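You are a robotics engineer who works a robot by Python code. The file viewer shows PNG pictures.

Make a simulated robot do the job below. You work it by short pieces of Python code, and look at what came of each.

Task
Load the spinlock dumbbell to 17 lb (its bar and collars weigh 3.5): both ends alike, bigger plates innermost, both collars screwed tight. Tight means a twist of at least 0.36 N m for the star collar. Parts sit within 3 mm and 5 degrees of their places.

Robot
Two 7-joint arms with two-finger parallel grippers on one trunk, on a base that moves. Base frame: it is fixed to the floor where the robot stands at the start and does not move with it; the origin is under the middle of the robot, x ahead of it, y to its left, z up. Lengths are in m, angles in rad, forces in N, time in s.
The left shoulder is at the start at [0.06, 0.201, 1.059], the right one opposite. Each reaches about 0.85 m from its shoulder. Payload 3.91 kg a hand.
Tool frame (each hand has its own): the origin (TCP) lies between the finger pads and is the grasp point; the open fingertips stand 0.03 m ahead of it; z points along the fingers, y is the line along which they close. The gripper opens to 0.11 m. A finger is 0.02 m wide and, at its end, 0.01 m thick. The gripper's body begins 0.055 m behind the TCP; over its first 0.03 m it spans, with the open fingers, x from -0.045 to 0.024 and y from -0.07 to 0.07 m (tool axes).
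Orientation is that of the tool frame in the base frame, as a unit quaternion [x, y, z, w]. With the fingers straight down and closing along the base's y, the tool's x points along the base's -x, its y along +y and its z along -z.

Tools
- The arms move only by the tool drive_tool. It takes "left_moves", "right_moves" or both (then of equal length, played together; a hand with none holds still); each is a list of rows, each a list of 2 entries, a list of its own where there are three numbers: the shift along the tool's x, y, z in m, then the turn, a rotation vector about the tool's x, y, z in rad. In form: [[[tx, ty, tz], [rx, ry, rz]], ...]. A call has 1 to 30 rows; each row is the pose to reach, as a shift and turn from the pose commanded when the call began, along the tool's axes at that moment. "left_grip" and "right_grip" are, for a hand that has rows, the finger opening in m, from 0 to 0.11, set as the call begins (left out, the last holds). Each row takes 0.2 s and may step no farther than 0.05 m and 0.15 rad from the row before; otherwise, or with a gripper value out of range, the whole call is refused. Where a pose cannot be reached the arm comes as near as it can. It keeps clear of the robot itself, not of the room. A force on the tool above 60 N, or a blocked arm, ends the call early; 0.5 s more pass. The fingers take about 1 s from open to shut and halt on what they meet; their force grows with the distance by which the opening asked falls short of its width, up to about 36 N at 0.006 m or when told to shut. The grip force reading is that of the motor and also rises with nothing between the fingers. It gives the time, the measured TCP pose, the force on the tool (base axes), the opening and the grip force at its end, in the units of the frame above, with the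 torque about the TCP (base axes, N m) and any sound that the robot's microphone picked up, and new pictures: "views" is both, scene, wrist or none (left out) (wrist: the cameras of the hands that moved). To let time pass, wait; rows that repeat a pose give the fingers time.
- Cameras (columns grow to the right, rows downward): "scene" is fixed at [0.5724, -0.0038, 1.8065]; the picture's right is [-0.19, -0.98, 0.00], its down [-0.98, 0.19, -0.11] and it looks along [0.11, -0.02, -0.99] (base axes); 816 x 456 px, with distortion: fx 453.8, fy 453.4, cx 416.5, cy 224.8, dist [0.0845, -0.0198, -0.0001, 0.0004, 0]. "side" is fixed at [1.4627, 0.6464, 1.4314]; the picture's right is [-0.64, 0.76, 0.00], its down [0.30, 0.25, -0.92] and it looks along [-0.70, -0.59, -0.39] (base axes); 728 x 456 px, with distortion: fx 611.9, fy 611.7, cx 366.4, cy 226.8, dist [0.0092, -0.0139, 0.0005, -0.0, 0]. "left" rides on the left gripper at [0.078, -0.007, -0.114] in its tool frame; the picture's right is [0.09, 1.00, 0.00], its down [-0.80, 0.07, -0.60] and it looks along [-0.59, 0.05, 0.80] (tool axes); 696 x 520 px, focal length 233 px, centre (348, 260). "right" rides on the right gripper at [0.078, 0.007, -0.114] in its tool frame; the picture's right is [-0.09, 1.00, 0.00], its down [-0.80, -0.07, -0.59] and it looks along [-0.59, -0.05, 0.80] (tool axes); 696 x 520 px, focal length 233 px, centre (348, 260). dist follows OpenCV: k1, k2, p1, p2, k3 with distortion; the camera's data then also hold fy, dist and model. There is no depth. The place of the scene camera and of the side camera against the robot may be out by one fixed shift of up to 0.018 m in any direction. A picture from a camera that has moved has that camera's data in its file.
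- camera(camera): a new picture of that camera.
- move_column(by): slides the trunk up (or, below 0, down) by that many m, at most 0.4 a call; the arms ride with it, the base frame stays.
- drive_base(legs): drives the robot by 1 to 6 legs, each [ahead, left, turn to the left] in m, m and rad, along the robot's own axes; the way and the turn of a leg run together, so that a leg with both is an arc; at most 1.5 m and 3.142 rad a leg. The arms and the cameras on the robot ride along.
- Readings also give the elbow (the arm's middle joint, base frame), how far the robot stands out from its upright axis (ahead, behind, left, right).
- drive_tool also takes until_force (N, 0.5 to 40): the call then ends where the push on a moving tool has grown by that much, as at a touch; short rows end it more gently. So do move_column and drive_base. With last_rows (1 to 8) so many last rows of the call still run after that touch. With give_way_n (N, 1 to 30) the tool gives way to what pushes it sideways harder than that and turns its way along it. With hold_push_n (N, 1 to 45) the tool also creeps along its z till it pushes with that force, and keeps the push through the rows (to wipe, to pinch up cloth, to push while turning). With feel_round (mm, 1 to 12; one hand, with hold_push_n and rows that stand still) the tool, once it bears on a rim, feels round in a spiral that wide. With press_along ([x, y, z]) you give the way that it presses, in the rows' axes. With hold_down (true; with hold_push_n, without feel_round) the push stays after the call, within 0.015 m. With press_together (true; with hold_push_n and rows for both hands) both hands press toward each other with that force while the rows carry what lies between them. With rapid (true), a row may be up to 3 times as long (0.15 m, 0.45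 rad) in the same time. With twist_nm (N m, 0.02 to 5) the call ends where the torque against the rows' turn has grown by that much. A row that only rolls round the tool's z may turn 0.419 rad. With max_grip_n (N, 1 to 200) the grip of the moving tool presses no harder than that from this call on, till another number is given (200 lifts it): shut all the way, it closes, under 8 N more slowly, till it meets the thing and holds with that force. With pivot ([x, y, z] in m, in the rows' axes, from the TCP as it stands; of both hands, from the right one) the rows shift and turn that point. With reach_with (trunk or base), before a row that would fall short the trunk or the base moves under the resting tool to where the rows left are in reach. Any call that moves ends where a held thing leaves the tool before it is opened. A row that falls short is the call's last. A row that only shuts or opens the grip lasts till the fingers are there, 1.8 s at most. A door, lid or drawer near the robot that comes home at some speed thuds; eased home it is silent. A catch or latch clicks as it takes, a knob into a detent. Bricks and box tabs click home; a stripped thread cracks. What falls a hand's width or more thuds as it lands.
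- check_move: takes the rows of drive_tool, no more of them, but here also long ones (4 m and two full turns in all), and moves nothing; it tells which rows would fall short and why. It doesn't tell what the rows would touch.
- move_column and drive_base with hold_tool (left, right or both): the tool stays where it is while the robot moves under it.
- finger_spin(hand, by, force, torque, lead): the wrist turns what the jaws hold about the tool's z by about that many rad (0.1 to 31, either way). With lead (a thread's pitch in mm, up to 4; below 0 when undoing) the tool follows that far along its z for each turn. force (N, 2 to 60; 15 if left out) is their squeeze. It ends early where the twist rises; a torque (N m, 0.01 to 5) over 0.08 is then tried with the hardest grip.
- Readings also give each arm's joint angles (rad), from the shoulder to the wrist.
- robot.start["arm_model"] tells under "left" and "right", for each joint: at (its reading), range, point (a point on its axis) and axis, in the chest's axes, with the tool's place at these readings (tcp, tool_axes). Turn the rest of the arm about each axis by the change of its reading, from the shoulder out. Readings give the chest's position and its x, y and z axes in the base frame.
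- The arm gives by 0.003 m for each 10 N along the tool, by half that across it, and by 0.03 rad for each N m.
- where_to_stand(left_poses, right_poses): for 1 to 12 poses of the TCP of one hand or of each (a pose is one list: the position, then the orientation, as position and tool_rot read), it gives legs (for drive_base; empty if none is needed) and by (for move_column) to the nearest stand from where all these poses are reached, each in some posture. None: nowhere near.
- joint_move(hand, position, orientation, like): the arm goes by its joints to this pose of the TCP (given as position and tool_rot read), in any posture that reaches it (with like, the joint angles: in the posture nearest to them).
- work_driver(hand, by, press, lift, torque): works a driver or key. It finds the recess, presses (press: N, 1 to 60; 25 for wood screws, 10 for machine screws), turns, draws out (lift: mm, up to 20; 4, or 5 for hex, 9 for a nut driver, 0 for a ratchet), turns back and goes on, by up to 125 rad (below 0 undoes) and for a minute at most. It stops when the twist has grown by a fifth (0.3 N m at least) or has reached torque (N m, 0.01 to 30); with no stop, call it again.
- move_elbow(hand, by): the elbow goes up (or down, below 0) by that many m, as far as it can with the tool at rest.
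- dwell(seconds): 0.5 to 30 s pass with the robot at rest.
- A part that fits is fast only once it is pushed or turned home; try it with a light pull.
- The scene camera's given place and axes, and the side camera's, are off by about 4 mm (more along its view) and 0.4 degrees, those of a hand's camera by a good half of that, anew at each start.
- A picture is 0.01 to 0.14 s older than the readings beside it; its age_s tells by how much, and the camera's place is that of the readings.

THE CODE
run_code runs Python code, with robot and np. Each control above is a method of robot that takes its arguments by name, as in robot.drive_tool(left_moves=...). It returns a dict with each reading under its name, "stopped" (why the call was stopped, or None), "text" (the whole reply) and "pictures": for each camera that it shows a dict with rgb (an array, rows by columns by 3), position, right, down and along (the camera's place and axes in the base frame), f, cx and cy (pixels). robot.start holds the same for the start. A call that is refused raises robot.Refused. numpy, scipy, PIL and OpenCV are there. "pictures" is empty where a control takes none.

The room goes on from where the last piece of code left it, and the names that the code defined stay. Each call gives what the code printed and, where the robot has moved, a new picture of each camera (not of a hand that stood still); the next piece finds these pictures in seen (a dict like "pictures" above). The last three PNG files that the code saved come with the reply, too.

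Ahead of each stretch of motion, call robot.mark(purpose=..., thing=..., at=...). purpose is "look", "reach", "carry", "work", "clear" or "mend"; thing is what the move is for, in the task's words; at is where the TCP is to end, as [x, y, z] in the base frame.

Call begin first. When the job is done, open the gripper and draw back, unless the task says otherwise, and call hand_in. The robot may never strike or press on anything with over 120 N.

Request:
begin()

```text
The code runs in /workdir/runs/start0.
t: 0.0
left_position: [0.4624, 0.2178, 1.1182]
left_tool_rot: [0.0, 1.0, 0.001, 0.0]
left_wrist_force: [0.2, 0.0, 0.4]
left_ft_torque: [-0.02, 0.03, -0.02]
left_finger_gap: 0.1098
left_grip_force: 0.1
left_joint angles: [-0.185, 0.307, -0.003, 1.494, -0.347, 1.415, 0.248]
left_elbow: [0.162, 0.293, 1.3665]
right_position: [0.3586, -0.1184, 1.122]
right_tool_rot: [0.0, 1.0, -0.001, -0.001]
right_wrist_force: [0.3, 1.0, 0.7]
right_ft_torque: [-0.01, 0.01, -0.01]
right_finger_gap: 0.1098
right_grip_force: 0.1
right_joint angles: [-0.375, 0.152, 0.159, 1.794, -0.328, 1.393, 0.627]
right_elbow: [0.1066, -0.2985, 1.3802]
trunk travel left (down, up): [-0.503, 0.087]
robot x, y, heading: [-0.0006, -0.0017, 0.001]
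stands out: [0.507, 0.287, 0.362, 0.371]
chest position: [0.0014, 0.0004, 1.0634]
chest axes: [[1.0, 0.0, -0.0015], [0.0, 1.0, -0.0001], [0.0015, 0.0001, 1.0]]
at 0 s; pictures: scene, right, left, side
```

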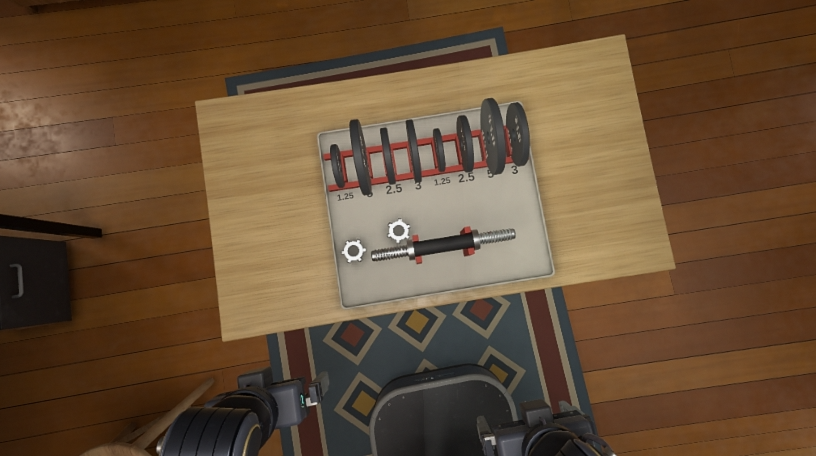

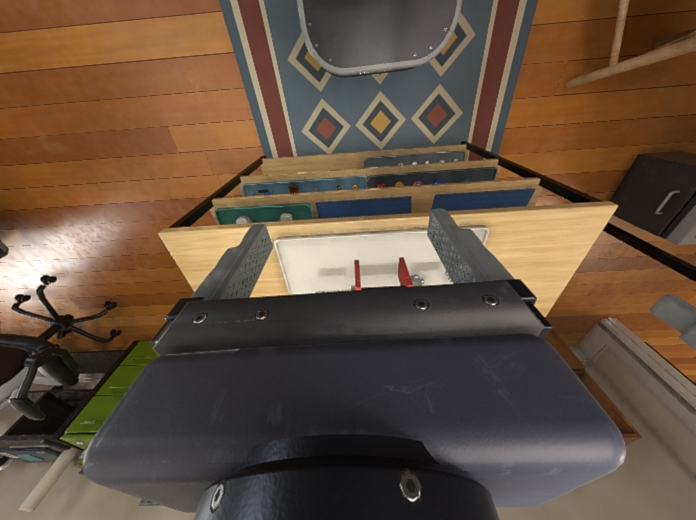

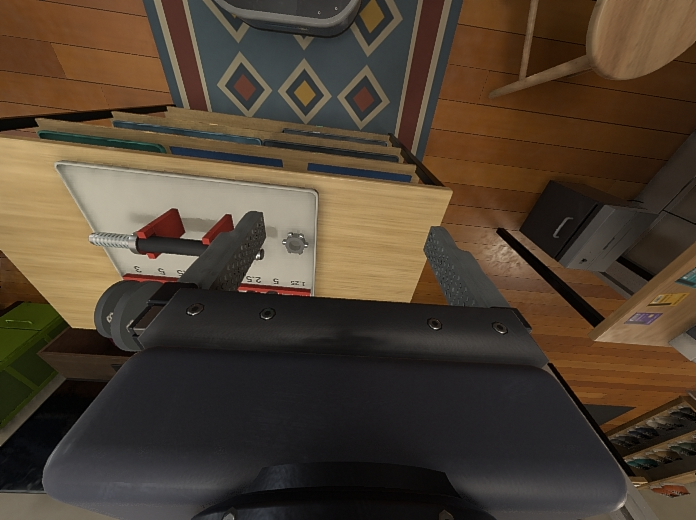

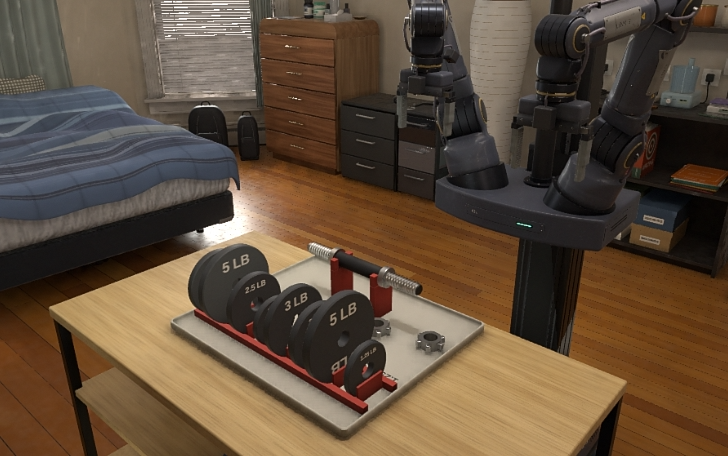

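```python
import cv2, json
from PIL import Image
print(robot.start.keys())
P=robot.start['pictures']
for k,v in P.items():
    print(k,{a:(b if a!='rgb' else b.shape) for a,b in v.items()})
print(json.dumps(robot.start['arm_model'],default=lambda x:np.array(x).tolist()))
def crop(p,box,s,name):
    im=p['rgb'] if isinstance(p,dict) else p
    x0,y0,x1,y1=box
    c=cv2.resize(im[y0:y1,x0:x1],None,fx=s,fy=s,interpolation=cv2.INTER_CUBIC)
    Image.fromarray(c).save(name)
crop(P['scene'],(305,85,565,315),5,'a.png')
crop(P['side'],(160,220,500,450),4,'b.png')
crop(P['left'],(40,140,340,360),4,'c.png')
```

```text
dict_keys(['stopped', 'text', 't', 'left_position', 'left_tool_rot', 'left_wrist_force', 'left_ft_torque', 'left_finger_gap', 'left_grip_force', 'left_joint angles', 'left_elbow', 'right_position', 'right_tool_rot', 'right_wrist_force', 'right_ft_torque', 'right_finger_gap', 'right_grip_force', 'right_joint angles', 'right_elbow', 'trunk travel left (down, up)', 'robot x, y, heading', 'stands out', 'chest position', 'chest axes', 'pictures', 'arm_model'])
scene {'position': array([ 0.5724, -0.0038,  1.8065]), 'right': array([-0.187 , -0.9824,  0.    ]), 'down': array([-0.9762,  0.1858, -0.1122]), 'along': array([ 0.1102, -0.021 , -0.9937]), 'f': 453.8, 'cx': 416.5, 'cy': 224.8, 'fy': 453.4, 'dist': array([ 0.0845, -0.0198, -0.0001,  0.0004,  0.    ]), 'model': 'radial', 'age_s': 0.036, 'rgb': (456, 816, 3)}
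right {'position': array([ 0.2817, -0.1116,  1.2367]), 'right': array([ 8.840e-02,  9.961e-01, -5.000e-04]), 'down': array([ 0.8017, -0.0708,  0.5936]), 'along': array([ 0.5913, -0.0529, -0.8048]), 'f': 232.8, 'cx': 348.0, 'cy': 260.0, 'age_s': 0.015, 'rgb': (520, 696, 3)}
left {'position': array([0.3837, 0.2103, 1.2309]), 'right': array([-0.0875,  0.9961,  0.0011]), 'down': array([0.8024, 0.0698, 0.5928]), 'along': array([ 0.5904,  0.0527, -0.8054]), 'f': 232.8, 'cx': 348.0, 'cy': 260.0, 'age_s': 0.042, 'rgb': (520, 696, 3)}
side {'position': array([1.4627, 0.6464, 1.4314]), 'right': array([-0.6444,  0.7647,  0.    ]), 'down': array([ 0.2974,  0.2507, -0.9212]), 'along': array([-0.7045, -0.5937, -0.389 ]), 'f': 611.9, 'cx': 366.4, 'cy': 226.8, 'fy': 611.7, 'dist': array([ 0.0092, -0.0139,  0.0005, -0.    ,  0.    ]), 'model': 'radial', 'age_s': 0.031, 'rgb': (456, 728, 3)}
{"left": {"at": [-0.18413, 0.30735, -0.00262, 1.4933, -0.34767, 1.41599, 0.24871], "range": [[-2.25147, 2.25147], [-1.46608, 2.05949], [-2.56563, 2.56563], [0.03491, 2.6529], [-2.86234, 2.86234], [-2.00713, 2.00713], [-3.00197, 3.00197]], "point": [[0.0586, 0.1461, -0.1549], [0.0584, 0.2013, -0.0037], [0.0884, 0.2291, 0.0891], [0.1585, 0.2941, 0.3056], [0.2541, 0.2698, 0.2904], [0.4574, 0.2182, 0.258], [0.4575, 0.2182, 0.188]], "axis": [[-0.0014, 0.3428, 0.9394], [0.1837, 0.9235, -0.3367], [-0.296, -0.2746, -0.9149], [0.1812, 0.9242, -0.3361], [-0.958, 0.2432, 0.1523], [0.2462, 0.9692, 0.0006], [-0.002, -0.0001, 1.0]], "slides": [false, false, false, false, false, false, false], "tcp": [0.4578, 0.2182, 0.053], "tool_axes": [[-1.0, 0.0001, -0.002], [0.0001, 1.0, 0.0001], [0.002, 0.0001, -1.0]]}, "right": {"at": [-0.37594, 0.15237, 0.15952, 1.7935, -0.32882, 1.39207, 0.62657], "range": [[-2.25147, 2.25147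], [-1.46608, 2.05949], [-2.56563, 2.56563], [0.03491, 2.6529], [-2.86234, 2.86234], [-2.00713, 2.00713], [-3.00197, 3.00197]], "point": [[0.0586, -0.1464, -0.1549], [0.0584, -0.2016, -0.0037], [0.0726, -0.2306, 0.0924], [0.1057, -0.2985, 0.3166], [0.1853, -0.2409, 0.2991], [0.3545, -0.1184, 0.2617], [0.3546, -0.1184, 0.1917]], "axis": [[0.0014, 0.343, -0.9393], [-0.3676, 0.8737, 0.3185], [0.1398, -0.2867, 0.9478], [-0.509, 0.8002, 0.3172], [0.7975, 0.5771, -0.1761], [-0.5864, 0.8101, -0.0009], [0.0018, 0.0003, -1.0]], "slides": [false, false, false, false, false, false, false], "tcp": [0.3549, -0.1184, 0.0567], "tool_axes": [[-1.0, 0.0001, -0.0018], [0.0001, 1.0, 0.0003], [0.0018, 0.0003, -1.0]]}}
at 0 s; pictures: a.png, b.png, c.png
```

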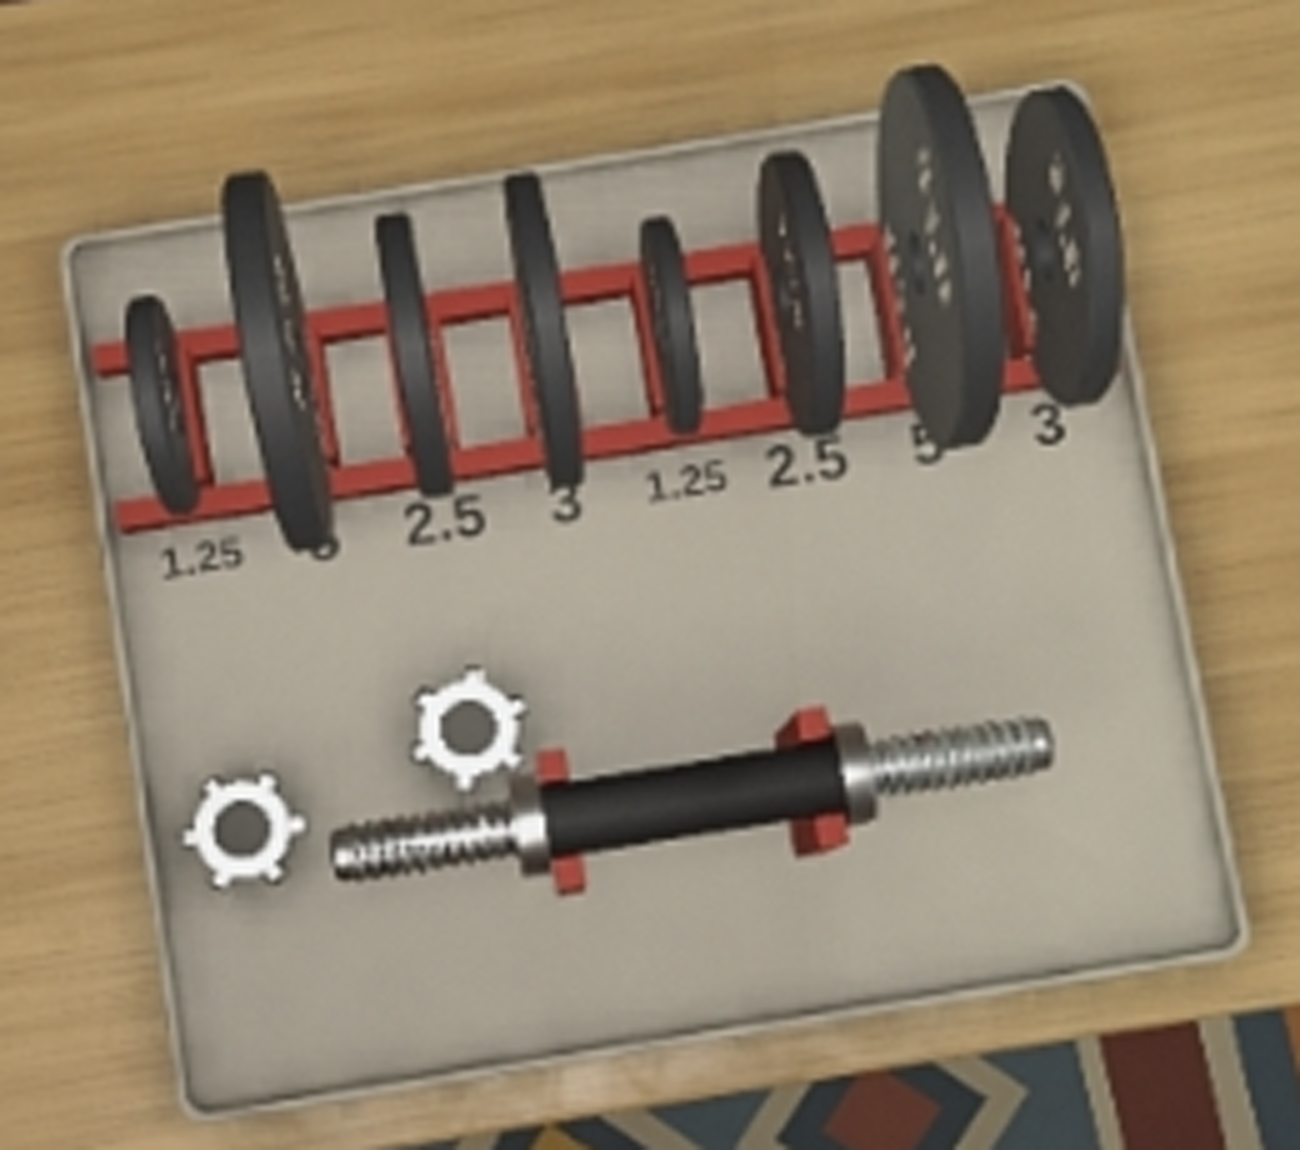

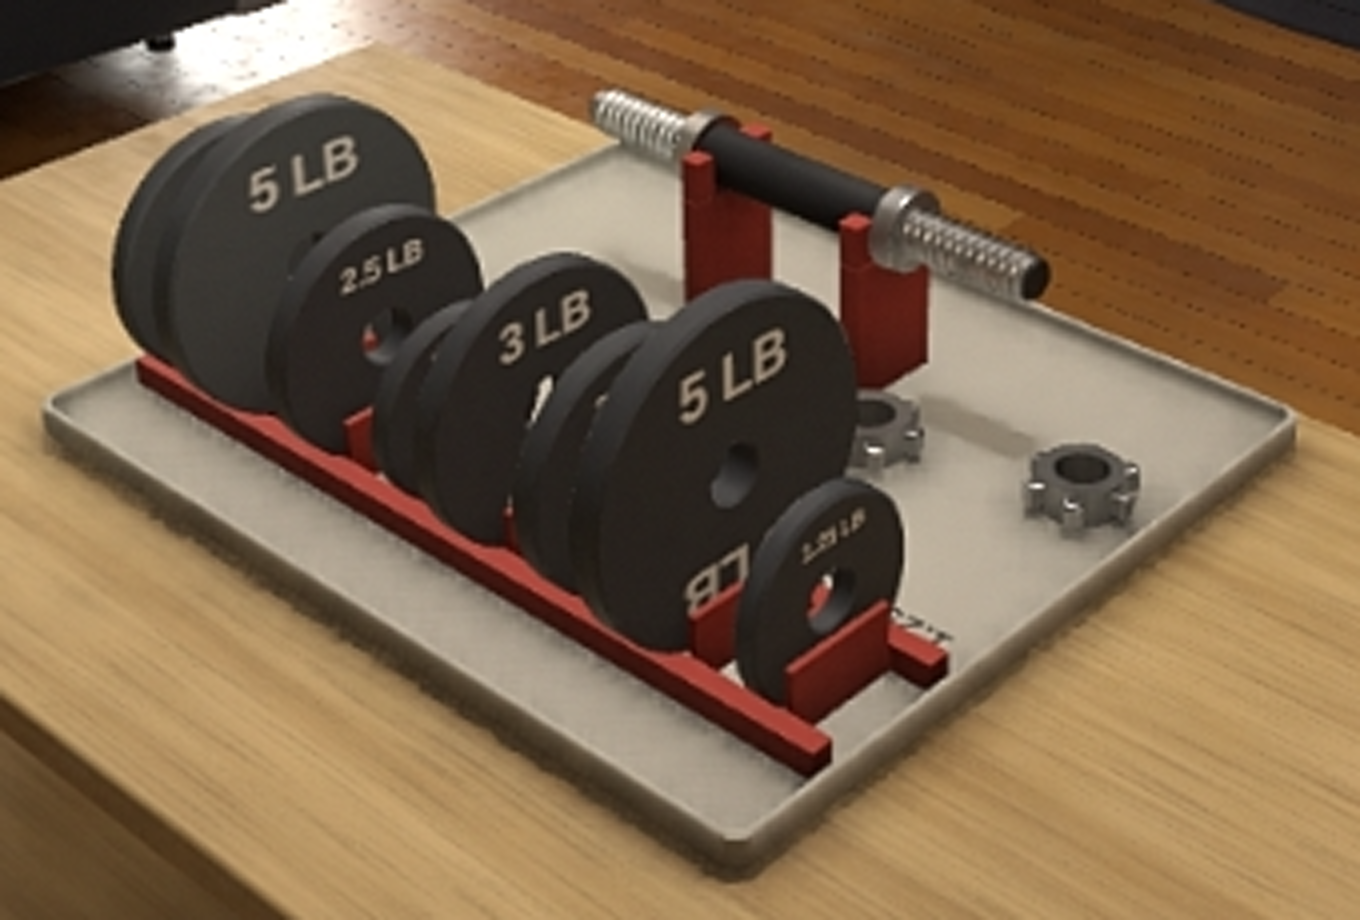

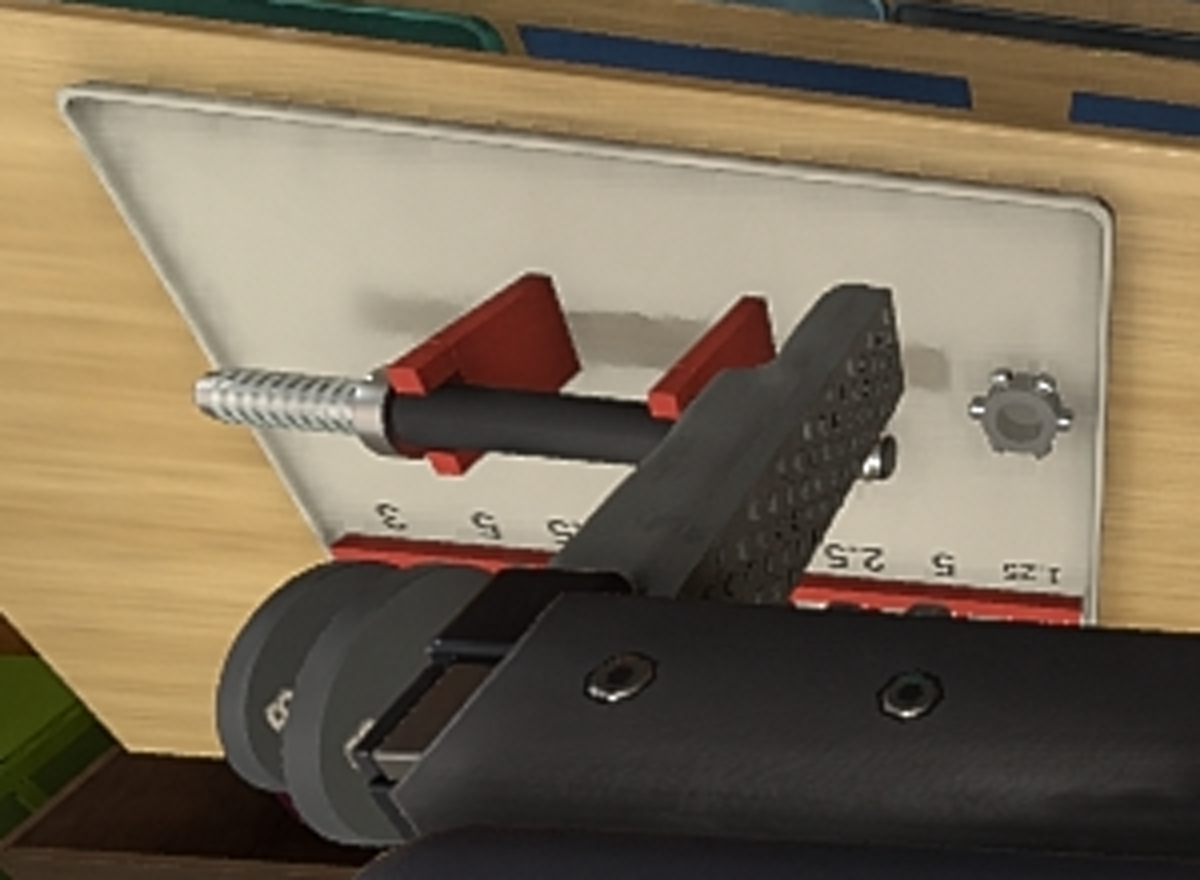

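```python
from scipy.spatial.transform import Rotation as Rot
from scipy.optimize import least_squares
np.set_printoptions(precision=4,suppress=True,linewidth=160)
def camR(p):
    M=np.array([p['right'],p['down'],p['along']],float)
    u,s,vt=np.linalg.svd(M); return u@vt
def Kof(p): return np.array([[p['f'],0,p['cx']],[0,p.get('fy',p['f']),p['cy']],[0,0,1.]])
def ray(p,uv):
    d=np.array(p.get('dist',np.zeros(5)),float)
    n=cv2.undistortPoints(np.array([[uv]],float),Kof(p),d)[0,0]
    v=camR(p).T@np.array([n[0],n[1],1]); return np.array(p['position'],float),v/np.linalg.norm(v)
def proj(p,X):
    X=np.atleast_2d(np.array(X,float)); c=(X-p['position'])@camR(p).T
    d=np.array(p.get('dist',np.zeros(5)),float)
    return cv2.projectPoints(c,np.zeros(3),np.zeros(3),Kof(p),d)[0][:,0]
def tri(obs):
    A=np.zeros((3,3));b=np.zeros(3)
    for p,uv in obs:
        o,d=ray(p,uv);M=np.eye(3)-np.outer(d,d);A+=M;b+=M@o
    X=np.linalg.solve(A,b)
    return X,[np.round(proj(p,X)[0]-uv,1) for p,uv in obs]
def onplane(p,uv,z,ax=2):
    o,d=ray(p,uv);return o+d*(z-o[ax])/d[ax]
def un(box,s): return lambda X,Y:np.array([box[0]+(X+.5)/s-.5,box[1]+(Y+.5)/s-.5])
A=un((305,85),5);B=un((160,220),4);C=un((40,140),4)
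S,D,L,Rr=P['scene'],P['side'],P['left'],P['right']
F={'collar1':[(S,A(243,828)),(D,B(1082,465)),(L,C(1020,421))],
'collar2':[(S,A(468,727)),(D,B(873,411))],
'trayNL':[(S,A(193,1110)),(D,B(1292,411)),(L,C(1108,203))],
'trayFL':[(S,A(68,245)),(D,B(735,843))],
'trayFR':[(S,A(1078,85)),(D,B(47,405))],
'trayNR':[(S,A(1243,945)),(L,C(62,92))],
'postRfar':[(S,A(813,720)),(D,B(697,158)),(L,C(447,466))],
'postRnear':[(S,A(832,835)),(D,B(757,131)),(L,C(405,379))],
'postLfar':[(S,A(552,765)),(D,B(855,221))],
'postLnear':[(S,A(570,878)),(L,C(663,403))],
'endL':[(S,A(333,855)),(D,B(1037,277)),(L,C(888,459))],
'endR':[(S,A(1054,742)),(D,B(597,108)),(L,C(200,393))],
}
for k,o in F.items():
    print(k,*tri(o))
    if len(o)==3: print('   SD',*tri(o[:2]),' SL',*tri([o[0],o[2]]))
crop(Rr,(260,215,500,305),5,'a.png')
crop(D,(295,230,455,365),8,'b.png')
crop(S,(335,205,525,275),7,'c.png')
```

```text
collar1 [0.6569 0.1213 0.8132] [array([-0.1, -1.5]), array([ 0.6, -0.7]), array([-0. , -1.2])]
   SD [0.6547 0.1206 0.8102] [array([ 0.5, -0.5]), array([ 0.9, -0. ])]  SL [0.6536 0.1217 0.8216] [array([-0.6, -0.2]), array([-0.6, -0.4])]
collar2 [0.6797 0.0163 0.8091] [array([ 0.3, -0.3]), array([0.4, 0. ])]
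trayNL [0.5401 0.1645 0.8027] [array([-0. , -1.1]), array([ 1. , -0.2]), array([-0.6, -0.8])]
   SD [0.5386 0.1636 0.8014] [array([ 0.6, -0.6]), array([ 0.9, -0.1])]  SL [0.5387 0.1651 0.8081] [array([-0.6, -0.3]), array([-0.6, -0.5])]
trayFL [0.9318 0.155  0.797 ] [array([ 0.2, -0.2]), array([0.4, 0. ])]
trayFR [ 0.919  -0.3112  0.7955] [array([-0.1,  0.1]), array([-0.1, -0. ])]
trayNR [ 0.5279 -0.296   0.7997] [array([-1.8, -2.2]), array([-4. , -3.2])]
postRfar [ 0.6517 -0.1213  0.8901] [array([-1.1, -2. ]), array([ 0.7, -0.2]), array([-1.9, -1.8])]
   SD [ 0.6484 -0.1243  0.8873] [array([ 0.5, -0.6]), array([0.7, 0.1])]  SL [ 0.6501 -0.1196  0.8929] [array([-1.6, -1.3]), array([-2.4, -1.5])]
postRnear [ 0.606  -0.1203  0.8896] [array([-0.9, -2.8]), array([ 1. , -0.4]), array([-2. , -2.6])]
   SD [ 0.6018 -0.1235  0.8857] [array([ 0.8, -1. ]), array([1.2, 0.1])]  SL [ 0.6037 -0.1174  0.8947] [array([-1.8, -1.6]), array([-3. , -2.1])]
postLfar [ 0.6506 -0.0172  0.888 ] [array([ 0.8, -0.9]), array([1.3, 0.1])]
postLnear [ 0.6051 -0.0112  0.8982] [array([-1.5, -1. ]), array([-2. , -1.5])]
endL [0.6339 0.0774 0.8861] [array([ 0.2, -2. ]), array([ 0.9, -1. ]), array([ 0.3, -1.6])]
   SD [0.6316 0.0768 0.8829] [array([ 0.9, -0.9]), array([1.3, 0. ])]  SL [0.6301 0.0788 0.8949] [array([-0.6, -0.3]), array([-0.6, -0.4])]
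endR [ 0.6263 -0.2181  0.8814] [array([-0.7, -2.6]), array([ 0.8, -0.7]), array([-1.2, -2.4])]
   SD [ 0.6225 -0.2211  0.8771] [array([ 0.7, -0.9]), array([1.1, 0.2])]  SL [ 0.6239 -0.2145  0.8871] [array([-1.5, -1.5]), array([-2.8, -1.8])]
at 0 s; pictures: a.png, b.png, c.png
```

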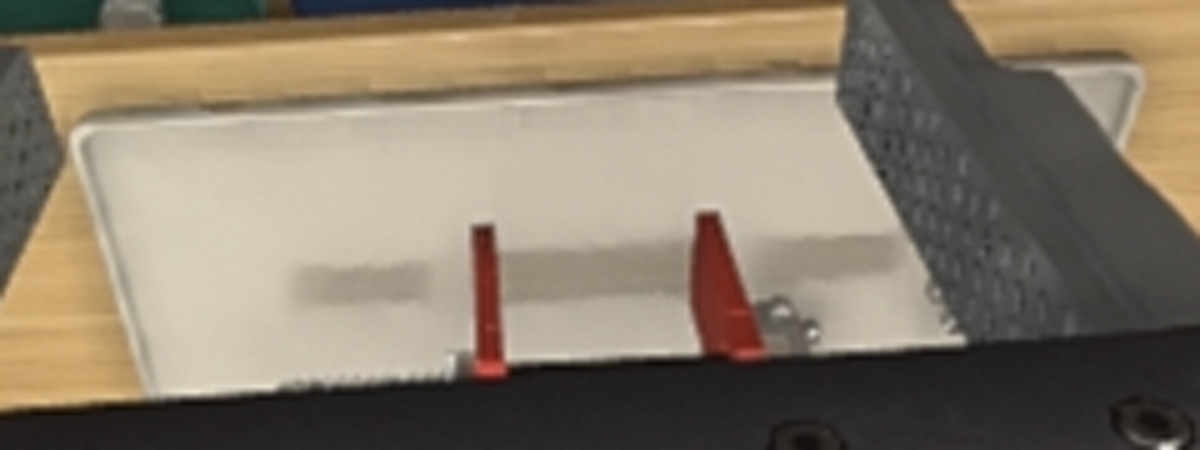

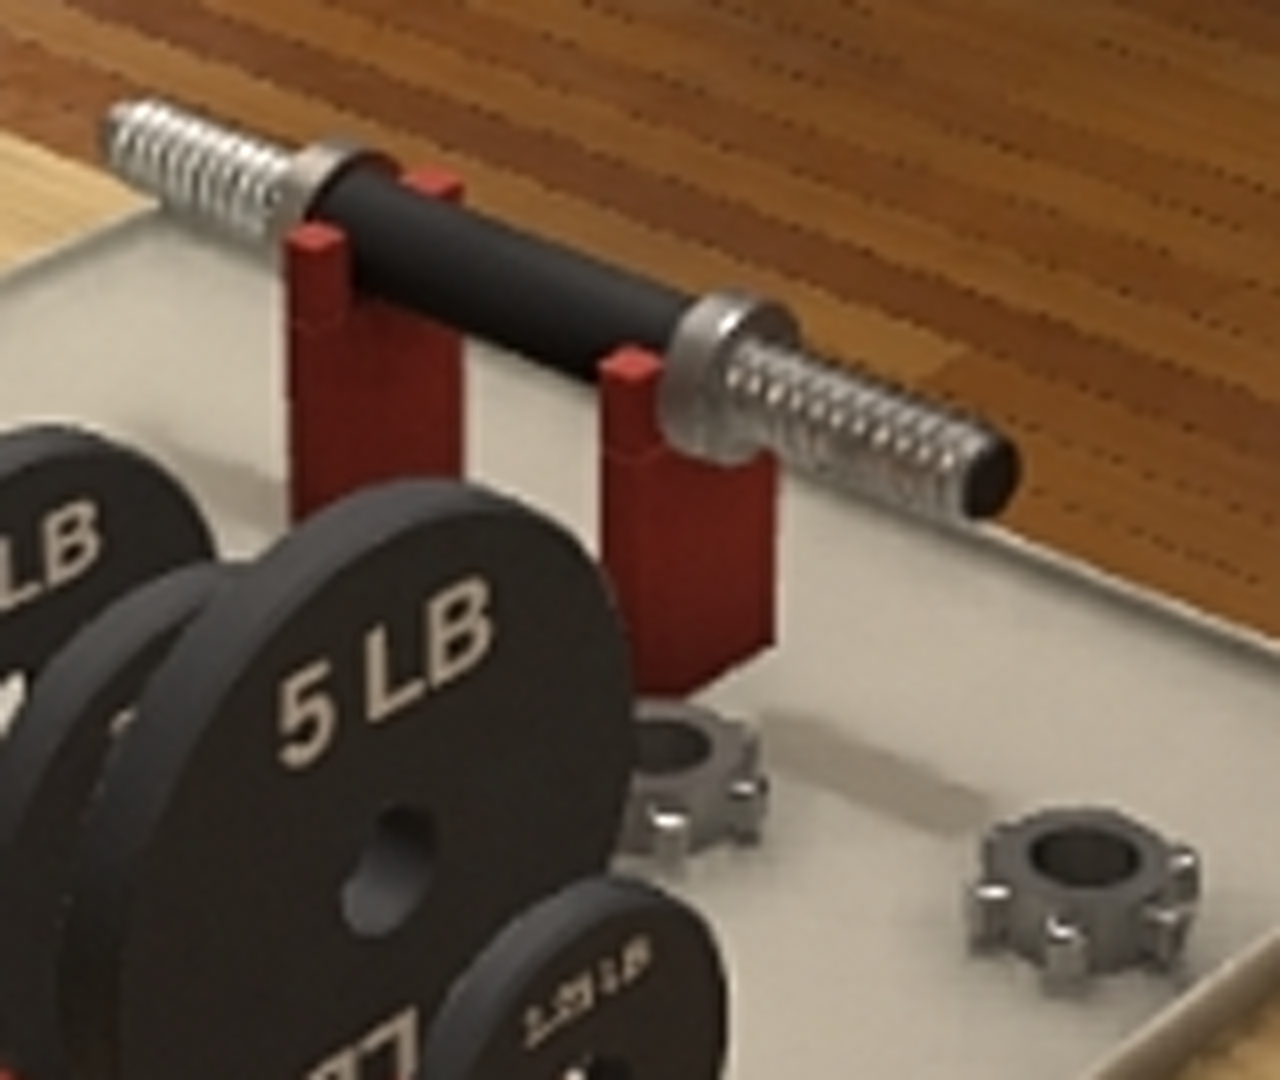

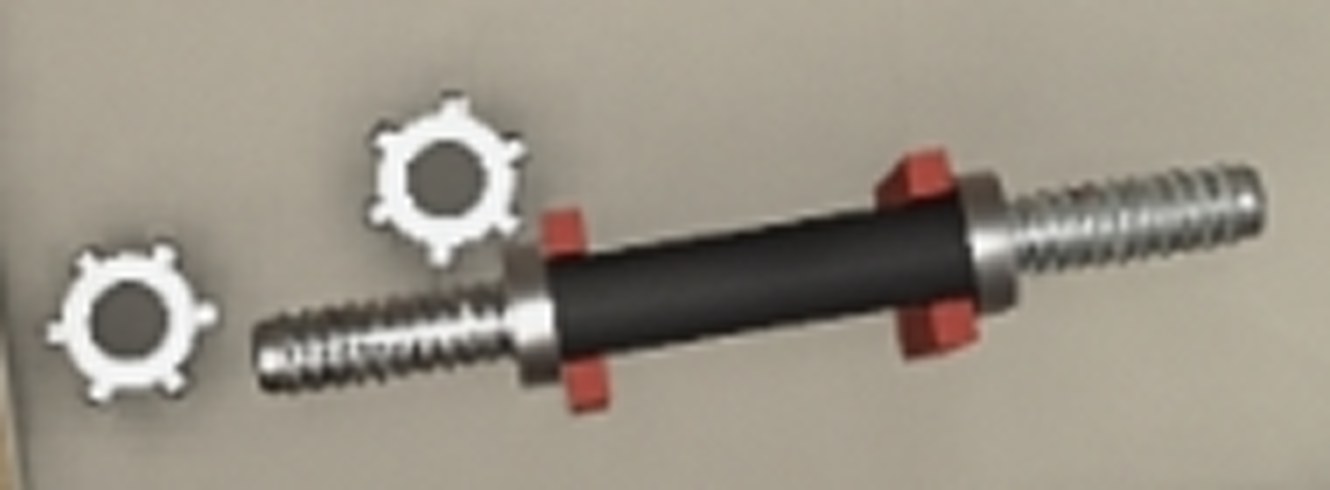

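```python
def tiles(items,name,r=12,s=10,cols=5):
    T=[]
    for lab,p,(u,v) in items:
        u=int(round(u));v=int(round(v))
        im=cv2.copyMakeBorder(p['rgb'],r,r,r,r,cv2.BORDER_CONSTANT)
        c=cv2.resize(im[v:v+2*r+1,u:u+2*r+1],None,fx=s,fy=s,interpolation=cv2.INTER_CUBIC).copy()
        m=r*s+s//2
        cv2.drawMarker(c,(m,m),(0,255,0),cv2.MARKER_CROSS,10,1)
        cv2.putText(c,f'{lab} {u},{v}',(3,14),0,0.5,(0,255,255),1)
        T.append(c)
    while len(T)%cols:T.append(np.zeros_like(T[0]))
    Image.fromarray(np.vstack([np.hstack(T[i:i+cols]) for i in range(0,len(T),cols)])).save(name)
tiles([('S NL',S,(223,341)),('S NR',S,(675,268)),('S FL',S,(195,101)),('S FR',S,(625,34)),('D NL',D,(627,382)),
('D NR',D,(253,231)),('D FR',D,(49,306)),('L NL',L,(452,189)),('R NL',Rr,(618,205)),('R NR',Rr,(158,232)),
('S d1',S,(352,338)),('S d2',S,(417,323)),('S d3',S,(481,308)),('L d1',L,(363,104)),('L d2',L,(303,93)),
('L d3',L,(245,84)),('R d1',Rr,(434,115)),('R d2',Rr,(380,122)),('R d3',Rr,(326,129))],'a.png')
crop(D,(380,50,620,200),5,'b.png')
crop(S,(220,350,620,456),3,'c.png')
```

```text
at 0 s; pictures: a.png, b.png, c.png
```

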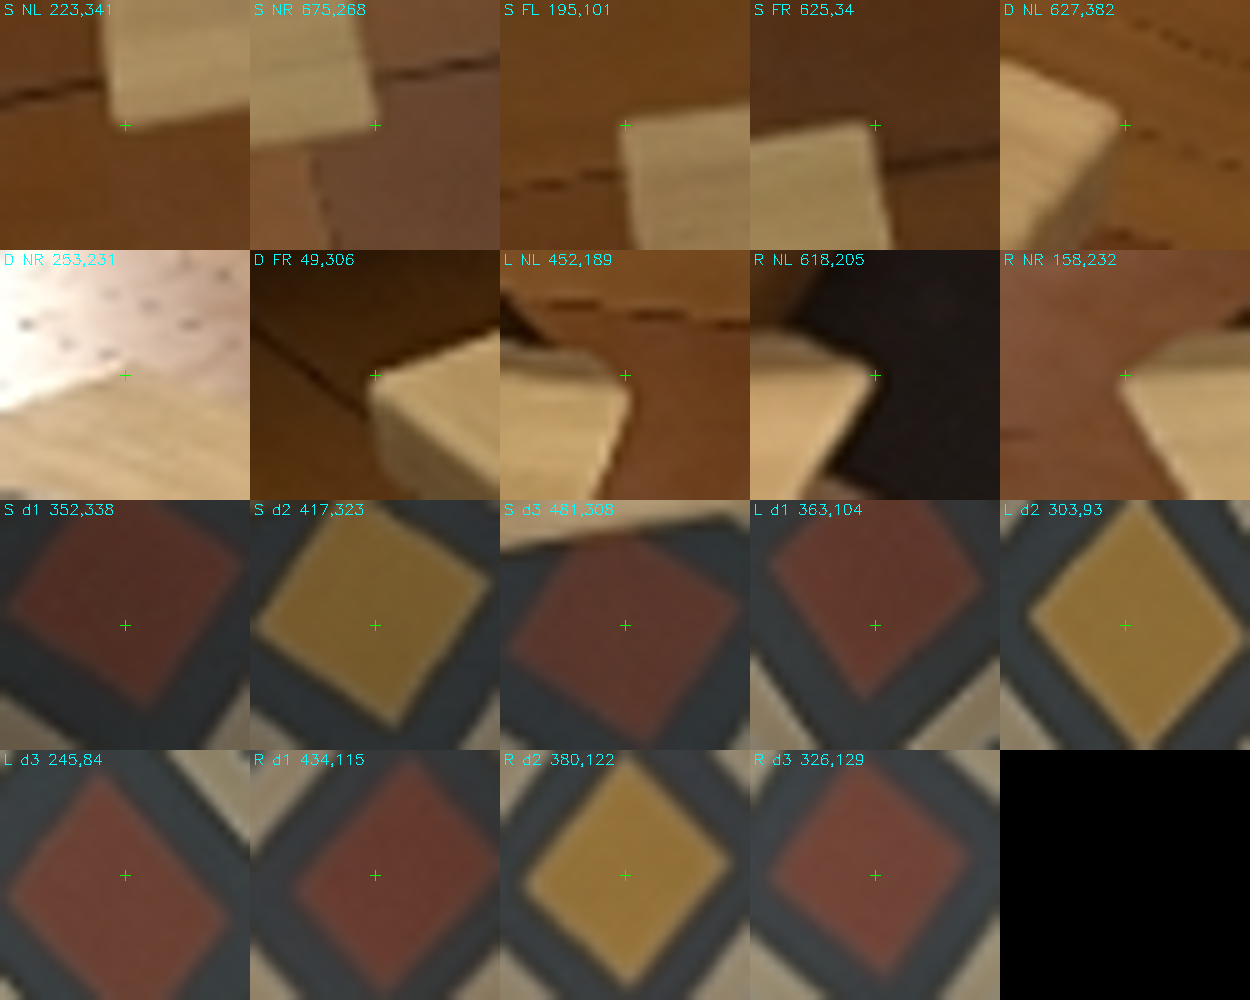

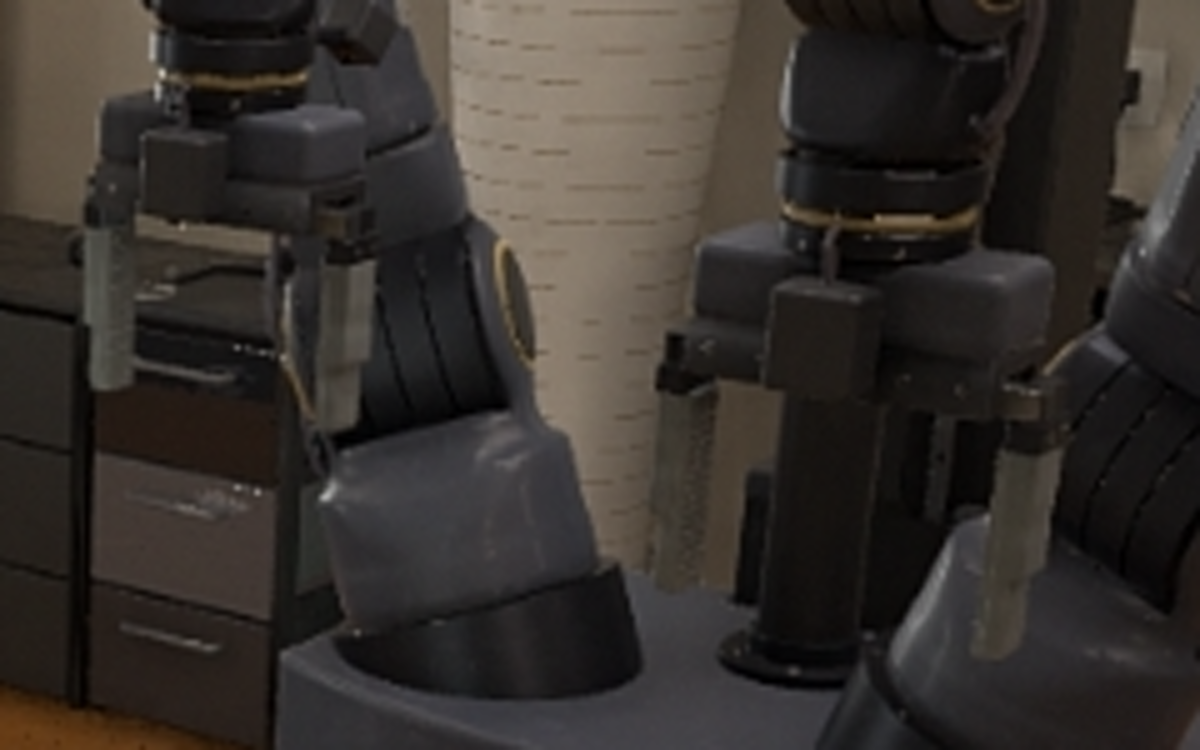

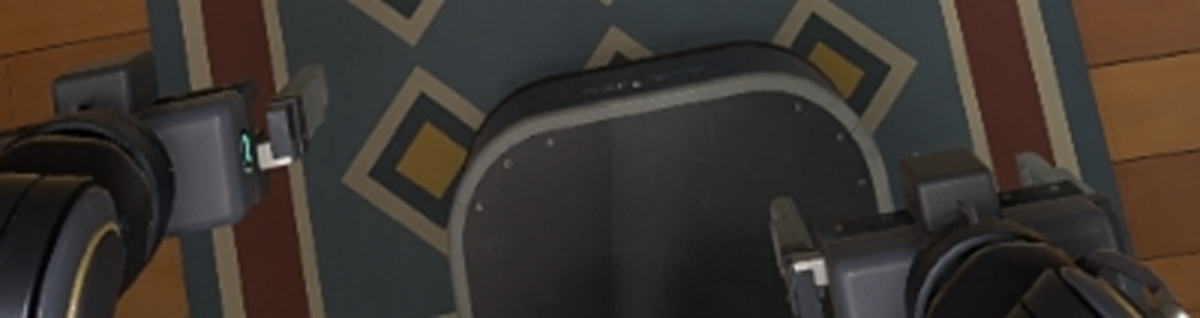

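```python
E=un((260,215),5);B2=un((380,50),5);B3=un((295,230),8);A3=un((335,205),7)
OBS={
'collar1':{'S':A3(130,321),'D':B3(1085,857),'L':C(1020,421)},
'collar2':{'S':A3(447,179),'D':B3(660,747)},
'trayNL':{'S':A(193,1110),'D':B(1292,411),'L':C(1106,206),'R':E(1137,68)},
'trayFL':{'S':A(68,245),'D':B(735,843)},
'trayFR':{'S':A(1078,85),'D':B(47,405)},
'trayNR':{'S':A(1243,945),'L':C(64,95),'R':E(80,130)},
'postRfar':{'S':A3(927,172),'D':B3(316,238),'L':C(447,466)},
'postRnear':{'S':A3(954,322),'D':B3(431,181),'L':C(405,379)},
'postLfar':{'S':A3(563,230),'D':B3(632,363)},
'postLnear':{'S':A3(587,388),'L':C(663,403)},
'endL':{'S':A3(255,357),'D':B3(992,478)},
'tNL':{'S':(221.7,341.7),'D':(626.9,381),'L':(452.7,190.1),'R':(618.3,204.5)},
'tNR':{'S':(675.5,268),'D':(253.7,230.1),'R':(157.1,232.1)},
'tFR':{'S':(624.4,33.6),'D':(48.1,306.9)},
'd1':{'S':(352.1,334.1),'L':(363.2,98.9),'R':(436.2,115.2)},
'd2':{'S':(416.7,320.9),'L':(304.1,93.15),'R':(380.2,121.85)},
'd3':{'S':(480.8,308.25),'L':(244.4,87.1),'R':(325.45,128)},
}
lp=np.array(robot.start['left_position']);rp=np.array(robot.start['right_position'])
KN=[('D',rp+[0,-.06,-.03],B2(112,385)),('D',rp+[0,.06,-.03],B2(337,428)),('D',lp+[0,-.06,-.03],B2(677,587)),('D',lp+[0,.06,-.03],B2(997,655))]
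cams0={'S':S,'D':D,'L':L,'R':Rr}
def adj(p,dt,dr):
    q=dict(p);M=Rot.from_rotvec(dr).as_matrix()
    q['position']=np.array(p['position'])+dt
    for k in('right','down','along'):q[k]=M@np.array(p[k])
    return q
names=list(OBS)
X0=[tri([(cams0[c],np.array(u)) for c,u in OBS[n].items()])[0] for n in names]
def unpack(x):
    sh=x[:3];cs={}
    for i,c in enumerate('SDLR'):
        v=x[3+6*i:9+6*i];cs[c]=adj(cams0[c],v[:3]+(sh if c in'SD' else 0),v[3:])
    return cs,dict(zip(names,x[27:].reshape(-1,3)))
def res(x):
    cs,X=unpack(x);r=list(x[:3]/.01)
    for i,c in enumerate('SDLR'):
        v=x[3+6*i:9+6*i];k=1 if c in'SD' else .55
        r+=list(v[:3]/(.003*k))+list(v[3:]/(.005*k))
    for n in names:
        for c,u in OBS[n].items(): r+=list((proj(cs[c],X[n])[0]-np.array(u)-.5)/.45)
    for c,Xk,u in KN:r+=list((proj(cs[c],Xk)[0]-u-.5)/.8)
    for n in('d1','d2','d3'):r.append((X[n][2]-.004)/.004)
    for g in (['tNL','tNR','tFR'],['trayNL','trayFL','trayFR','trayNR'],['postRfar','postRnear','postLfar','postLnear'],['collar1','collar2']):
        m=np.mean([X[n][2] for n in g]);r+=[(X[n][2]-m)/.0007 for n in g]
    return np.array(r)
so=least_squares(res,np.r_[np.zeros(27),np.ravel(X0)],x_scale=.001)
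cs,X=unpack(so.x);print(so.cost,len(so.fun));print(so.x[:3]);print(so.x[3:27].reshape(4,6))
cov=np.linalg.inv(so.jac.T@so.jac);sd=np.sqrt(np.diag(cov))[27:].reshape(-1,3)
for n,s_ in zip(names,sd):print(n,X[n],s_)
CAL=so.x.copy()
```

```text
20.82331163148416 143
[ 0.0099 -0.0028 -0.0082]
[[ 0.0016  0.0007 -0.0041  0.002  -0.0027  0.0035]
 [-0.0007 -0.001   0.0034 -0.0018  0.0001 -0.0043]
 [ 0.0007 -0.0003 -0.0012 -0.001   0.0003  0.0016]
 [-0.0003 -0.0008 -0.0002  0.0015  0.0016 -0.002 ]]
collar1 [0.6652 0.1207 0.8062] [0.0016 0.0011 0.0014]
collar2 [0.6905 0.0161 0.806 ] [0.0017 0.0013 0.0015]
trayNL [0.5481 0.1634 0.7961] [0.0014 0.001  0.0013]
trayFL [0.9409 0.1545 0.7954] [0.0021 0.0014 0.0014]
trayFR [ 0.9278 -0.3066  0.796 ] [0.0021 0.002  0.0015]
trayNR [ 0.5373 -0.2962  0.7959] [0.0015 0.0017 0.0014]
postRfar [ 0.6591 -0.1215  0.8864] [0.0015 0.0013 0.0012]
postRnear [ 0.6148 -0.1213  0.8862] [0.0015 0.0013 0.0012]
postLfar [ 0.6615 -0.0161  0.8863] [0.0016 0.0013 0.0012]
postLnear [ 0.6161 -0.0148  0.8867] [0.0015 0.0012 0.0013]
endL [0.6427 0.0769 0.8795] [0.0016 0.0012 0.0014]
tNL [0.5267 0.4319 0.7784] [0.0015 0.0014 0.0014]
tNR [ 0.5021 -0.5615  0.7782] [0.0017 0.0024 0.0016]
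tFR [ 1.0447 -0.5761  0.7786] [0.0024 0.0028 0.0016]
d1 [0.415  0.2801 0.003 ] [0.0024 0.0021 0.0037]
d2 [0.4176 0.0267 0.0043] [0.0024 0.0019 0.0037]
d3 [ 0.4195 -0.2259  0.0032] [0.0024 0.0021 0.0036]
at 0 s; pictures: none, as the robot has not moved
```

```python
def fixc(p,c):
    i='SDLR'.index(c);v=CAL[3+6*i:9+6*i]
    q=adj(p,v[:3]+CAL[:3],v[3:]);q['cx']=p['cx']-.5;q['cy']=p['cy']-.5;return q
Sc,Dc=fixc(S,'S'),fixc(D,'D')
# extreme rim points in the scene picture
pl={1:((146,298),(181,514)),2:((245,172),(310,548)),3:((393,214),(436,495)),4:((523,174),(567,486)),5:((657,216),(685,435)),6:((785,152),(822,434)),7:((922,65),(965,447)),8:((1050,88),(1088,405))}
for k,(a,b) in pl.items():
    z=0.84
    for it in range(4):
        pa=onplane(Sc,A(*a),z);pb=onplane(Sc,A(*b),z)
        o,da=ray(Sc,A(*a));o,db=ray(Sc,A(*b));m=da+db;m/=np.linalg.norm(m)
        c=o+m*(z-o[2])/m[2];r=np.linalg.norm(c-o)*np.sin(np.arccos(da@db)/2);z=0.787+r
    print(k,c,2*r)
print('holes in side')
for k,uv,y in[(1,B(832,598),.125),(2,B(735,475),.073),(6,B(386,336),-.147)]:
    print(k,onplane(Dc,uv,y,1))
for n,uv in dict(endL=(255,357),flLout=(510,316),flLin=(553,311),flRin=(968,245),flRout=(1010,240),endR=(1265,200),h1=(760,228),h2=(773,327),t1=(400,296),t2=(411,374),f1=(980,172),f2=(1000,312)).items():print(n,onplane(Sc,A3(*uv),.88))
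for uv in[(45,333),(217,311),(82,248),(167,240),(182,395),(95,405)]:print(onplane(Sc,A3(*uv),.803))
for uv in[(455,93),(527,142),(521,232),(440,268),(368,220),(374,130)]:print(onplane(Sc,A3(*uv),.803))
```

```text
1 [0.8488 0.1196 0.8334] 0.09287337568847293
2 [0.8498 0.0654 0.8651] 0.15620541366321986
3 [0.8475 0.009  0.8466] 0.11920103361558232
4 [ 0.8459 -0.0474  0.8527] 0.13129712392729148
5 [ 0.8435 -0.1022  0.834 ] 0.09403382191957287
6 [ 0.8431 -0.1591  0.8467] 0.11935221348769225
7 [ 0.8418 -0.2164  0.8657] 0.15745681953442506
8 [ 0.8397 -0.2719  0.8533] 0.13265845683246244
holes in side
1 [0.8491 0.125  0.8393]
2 [0.848  0.073  0.8744]
6 [ 0.8443 -0.147   0.8561]
endL [0.6422 0.0775 0.88  ]
flLout [0.6403 0.0034 0.88  ]
flLin [ 0.6394 -0.009   0.88  ]
flRin [ 0.6362 -0.13    0.88  ]
flRout [ 0.6354 -0.1421  0.88  ]
endR [ 0.6334 -0.2162  0.88  ]
h1 [ 0.652  -0.0721  0.88  ]
h2 [ 0.6233 -0.0703  0.88  ]
t1 [0.6518 0.0335 0.88  ]
t2 [0.6291 0.0344 0.88  ]
f1 [ 0.6563 -0.1376  0.88  ]
f2 [ 0.6156 -0.1352  0.88  ]
[0.6665 0.1474 0.803 ]
[0.6634 0.0937 0.803 ]
[0.6906 0.1317 0.803 ]
[0.6882 0.1053 0.803 ]
[0.6397 0.1088 0.803 ]
[0.6416 0.1358 0.803 ]
[0.7173 0.0085 0.803 ]
[ 0.6978 -0.0109  0.803 ]
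[ 0.6703 -0.0039  0.803 ]
[0.6638 0.023  0.803 ]
[0.6828 0.0425 0.803 ]
[0.7104 0.0356 0.803 ]
at 0 s; pictures: none, as the robot has not moved
```

```python
from scipy.ndimage import map_coordinates, gaussian_filter
YAW=0.026
U=np.array([np.sin(YAW),np.cos(YAW),0]);V=np.array([np.cos(YAW),-np.sin(YAW),0]);Z=np.array([0,0,1.])
def circ(c,r,ax=None,n=90):
    ax=U if ax is None else np.array(ax,float)/np.linalg.norm(ax)
    a=np.cross(ax,Z) if abs(ax[2])<.9 else np.cross(ax,[0,1,0]);a/=np.linalg.norm(a);b=np.cross(a,ax)
    t=np.linspace(0,2*np.pi,n);return np.array(c)+r*(np.outer(np.cos(t),a)+np.outer(np.sin(t),b))
def cyl(c,r,t,ax=None):
    ax=U if ax is None else np.array(ax,float)
    return [circ(np.array(c)+ax*t/2,r,ax),circ(np.array(c)-ax*t/2,r,ax)]
def overlay(p,box,s,curves,name,gam=1.0):
    x0,y0,x1,y1=box
    im=(255*(p['rgb']/255.)**gam).astype(np.uint8)
    c=cv2.resize(im[y0:y1,x0:x1],None,fx=s,fy=s,interpolation=cv2.INTER_CUBIC).copy()
    for i,cu in enumerate(curves):
        q=(proj(p,cu)-[x0,y0]+.5)*s-.5
        col=[(0,255,0),(0,255,255)][i%2]
        if len(q)==1: cv2.drawMarker(c,tuple(int(v) for v in q[0]),(255,0,255),cv2.MARKER_CROSS,14,1)
        else: cv2.polylines(c,[(q*16).astype(np.int32)],False,col,1,cv2.LINE_AA,4)
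    Image.fromarray(c).save(name)
PL={1:([.8488,.1190,.8393],.0465,.014),2:([.8480,.0645,.8744],.078,.018),3:([.8470,.0085,.856],.059,.015),4:([.8455,-.0470,.863],.0655,.0145),
5:([.8440,-.1020,.8393],.0465,.014),6:([.8428,-.158,.856],.059,.015),7:([.8412,-.2143,.8744],.078,.018),8:([.8397,-.2695,.863],.0655,.0145)}
cu=sum([cyl(*v) for v in PL.values()],[])
BC=np.array([.6378,-.0694,.88])
def barcurves(BC,U=U): return cyl(BC+U*.0665,.0205,.012,U)+cyl(BC-U*.0665,.0205,.012,U)+cyl(BC,.0125,.294,U)
cu+=barcurves(BC)
overlay(Sc,(320,90,540,270),6,cu,'a.png',.7)
overlay(Dc,(180,230,440,420),5,cu,'b.png',.6)
```

```text
at 0 s; pictures: a.png, b.png
```

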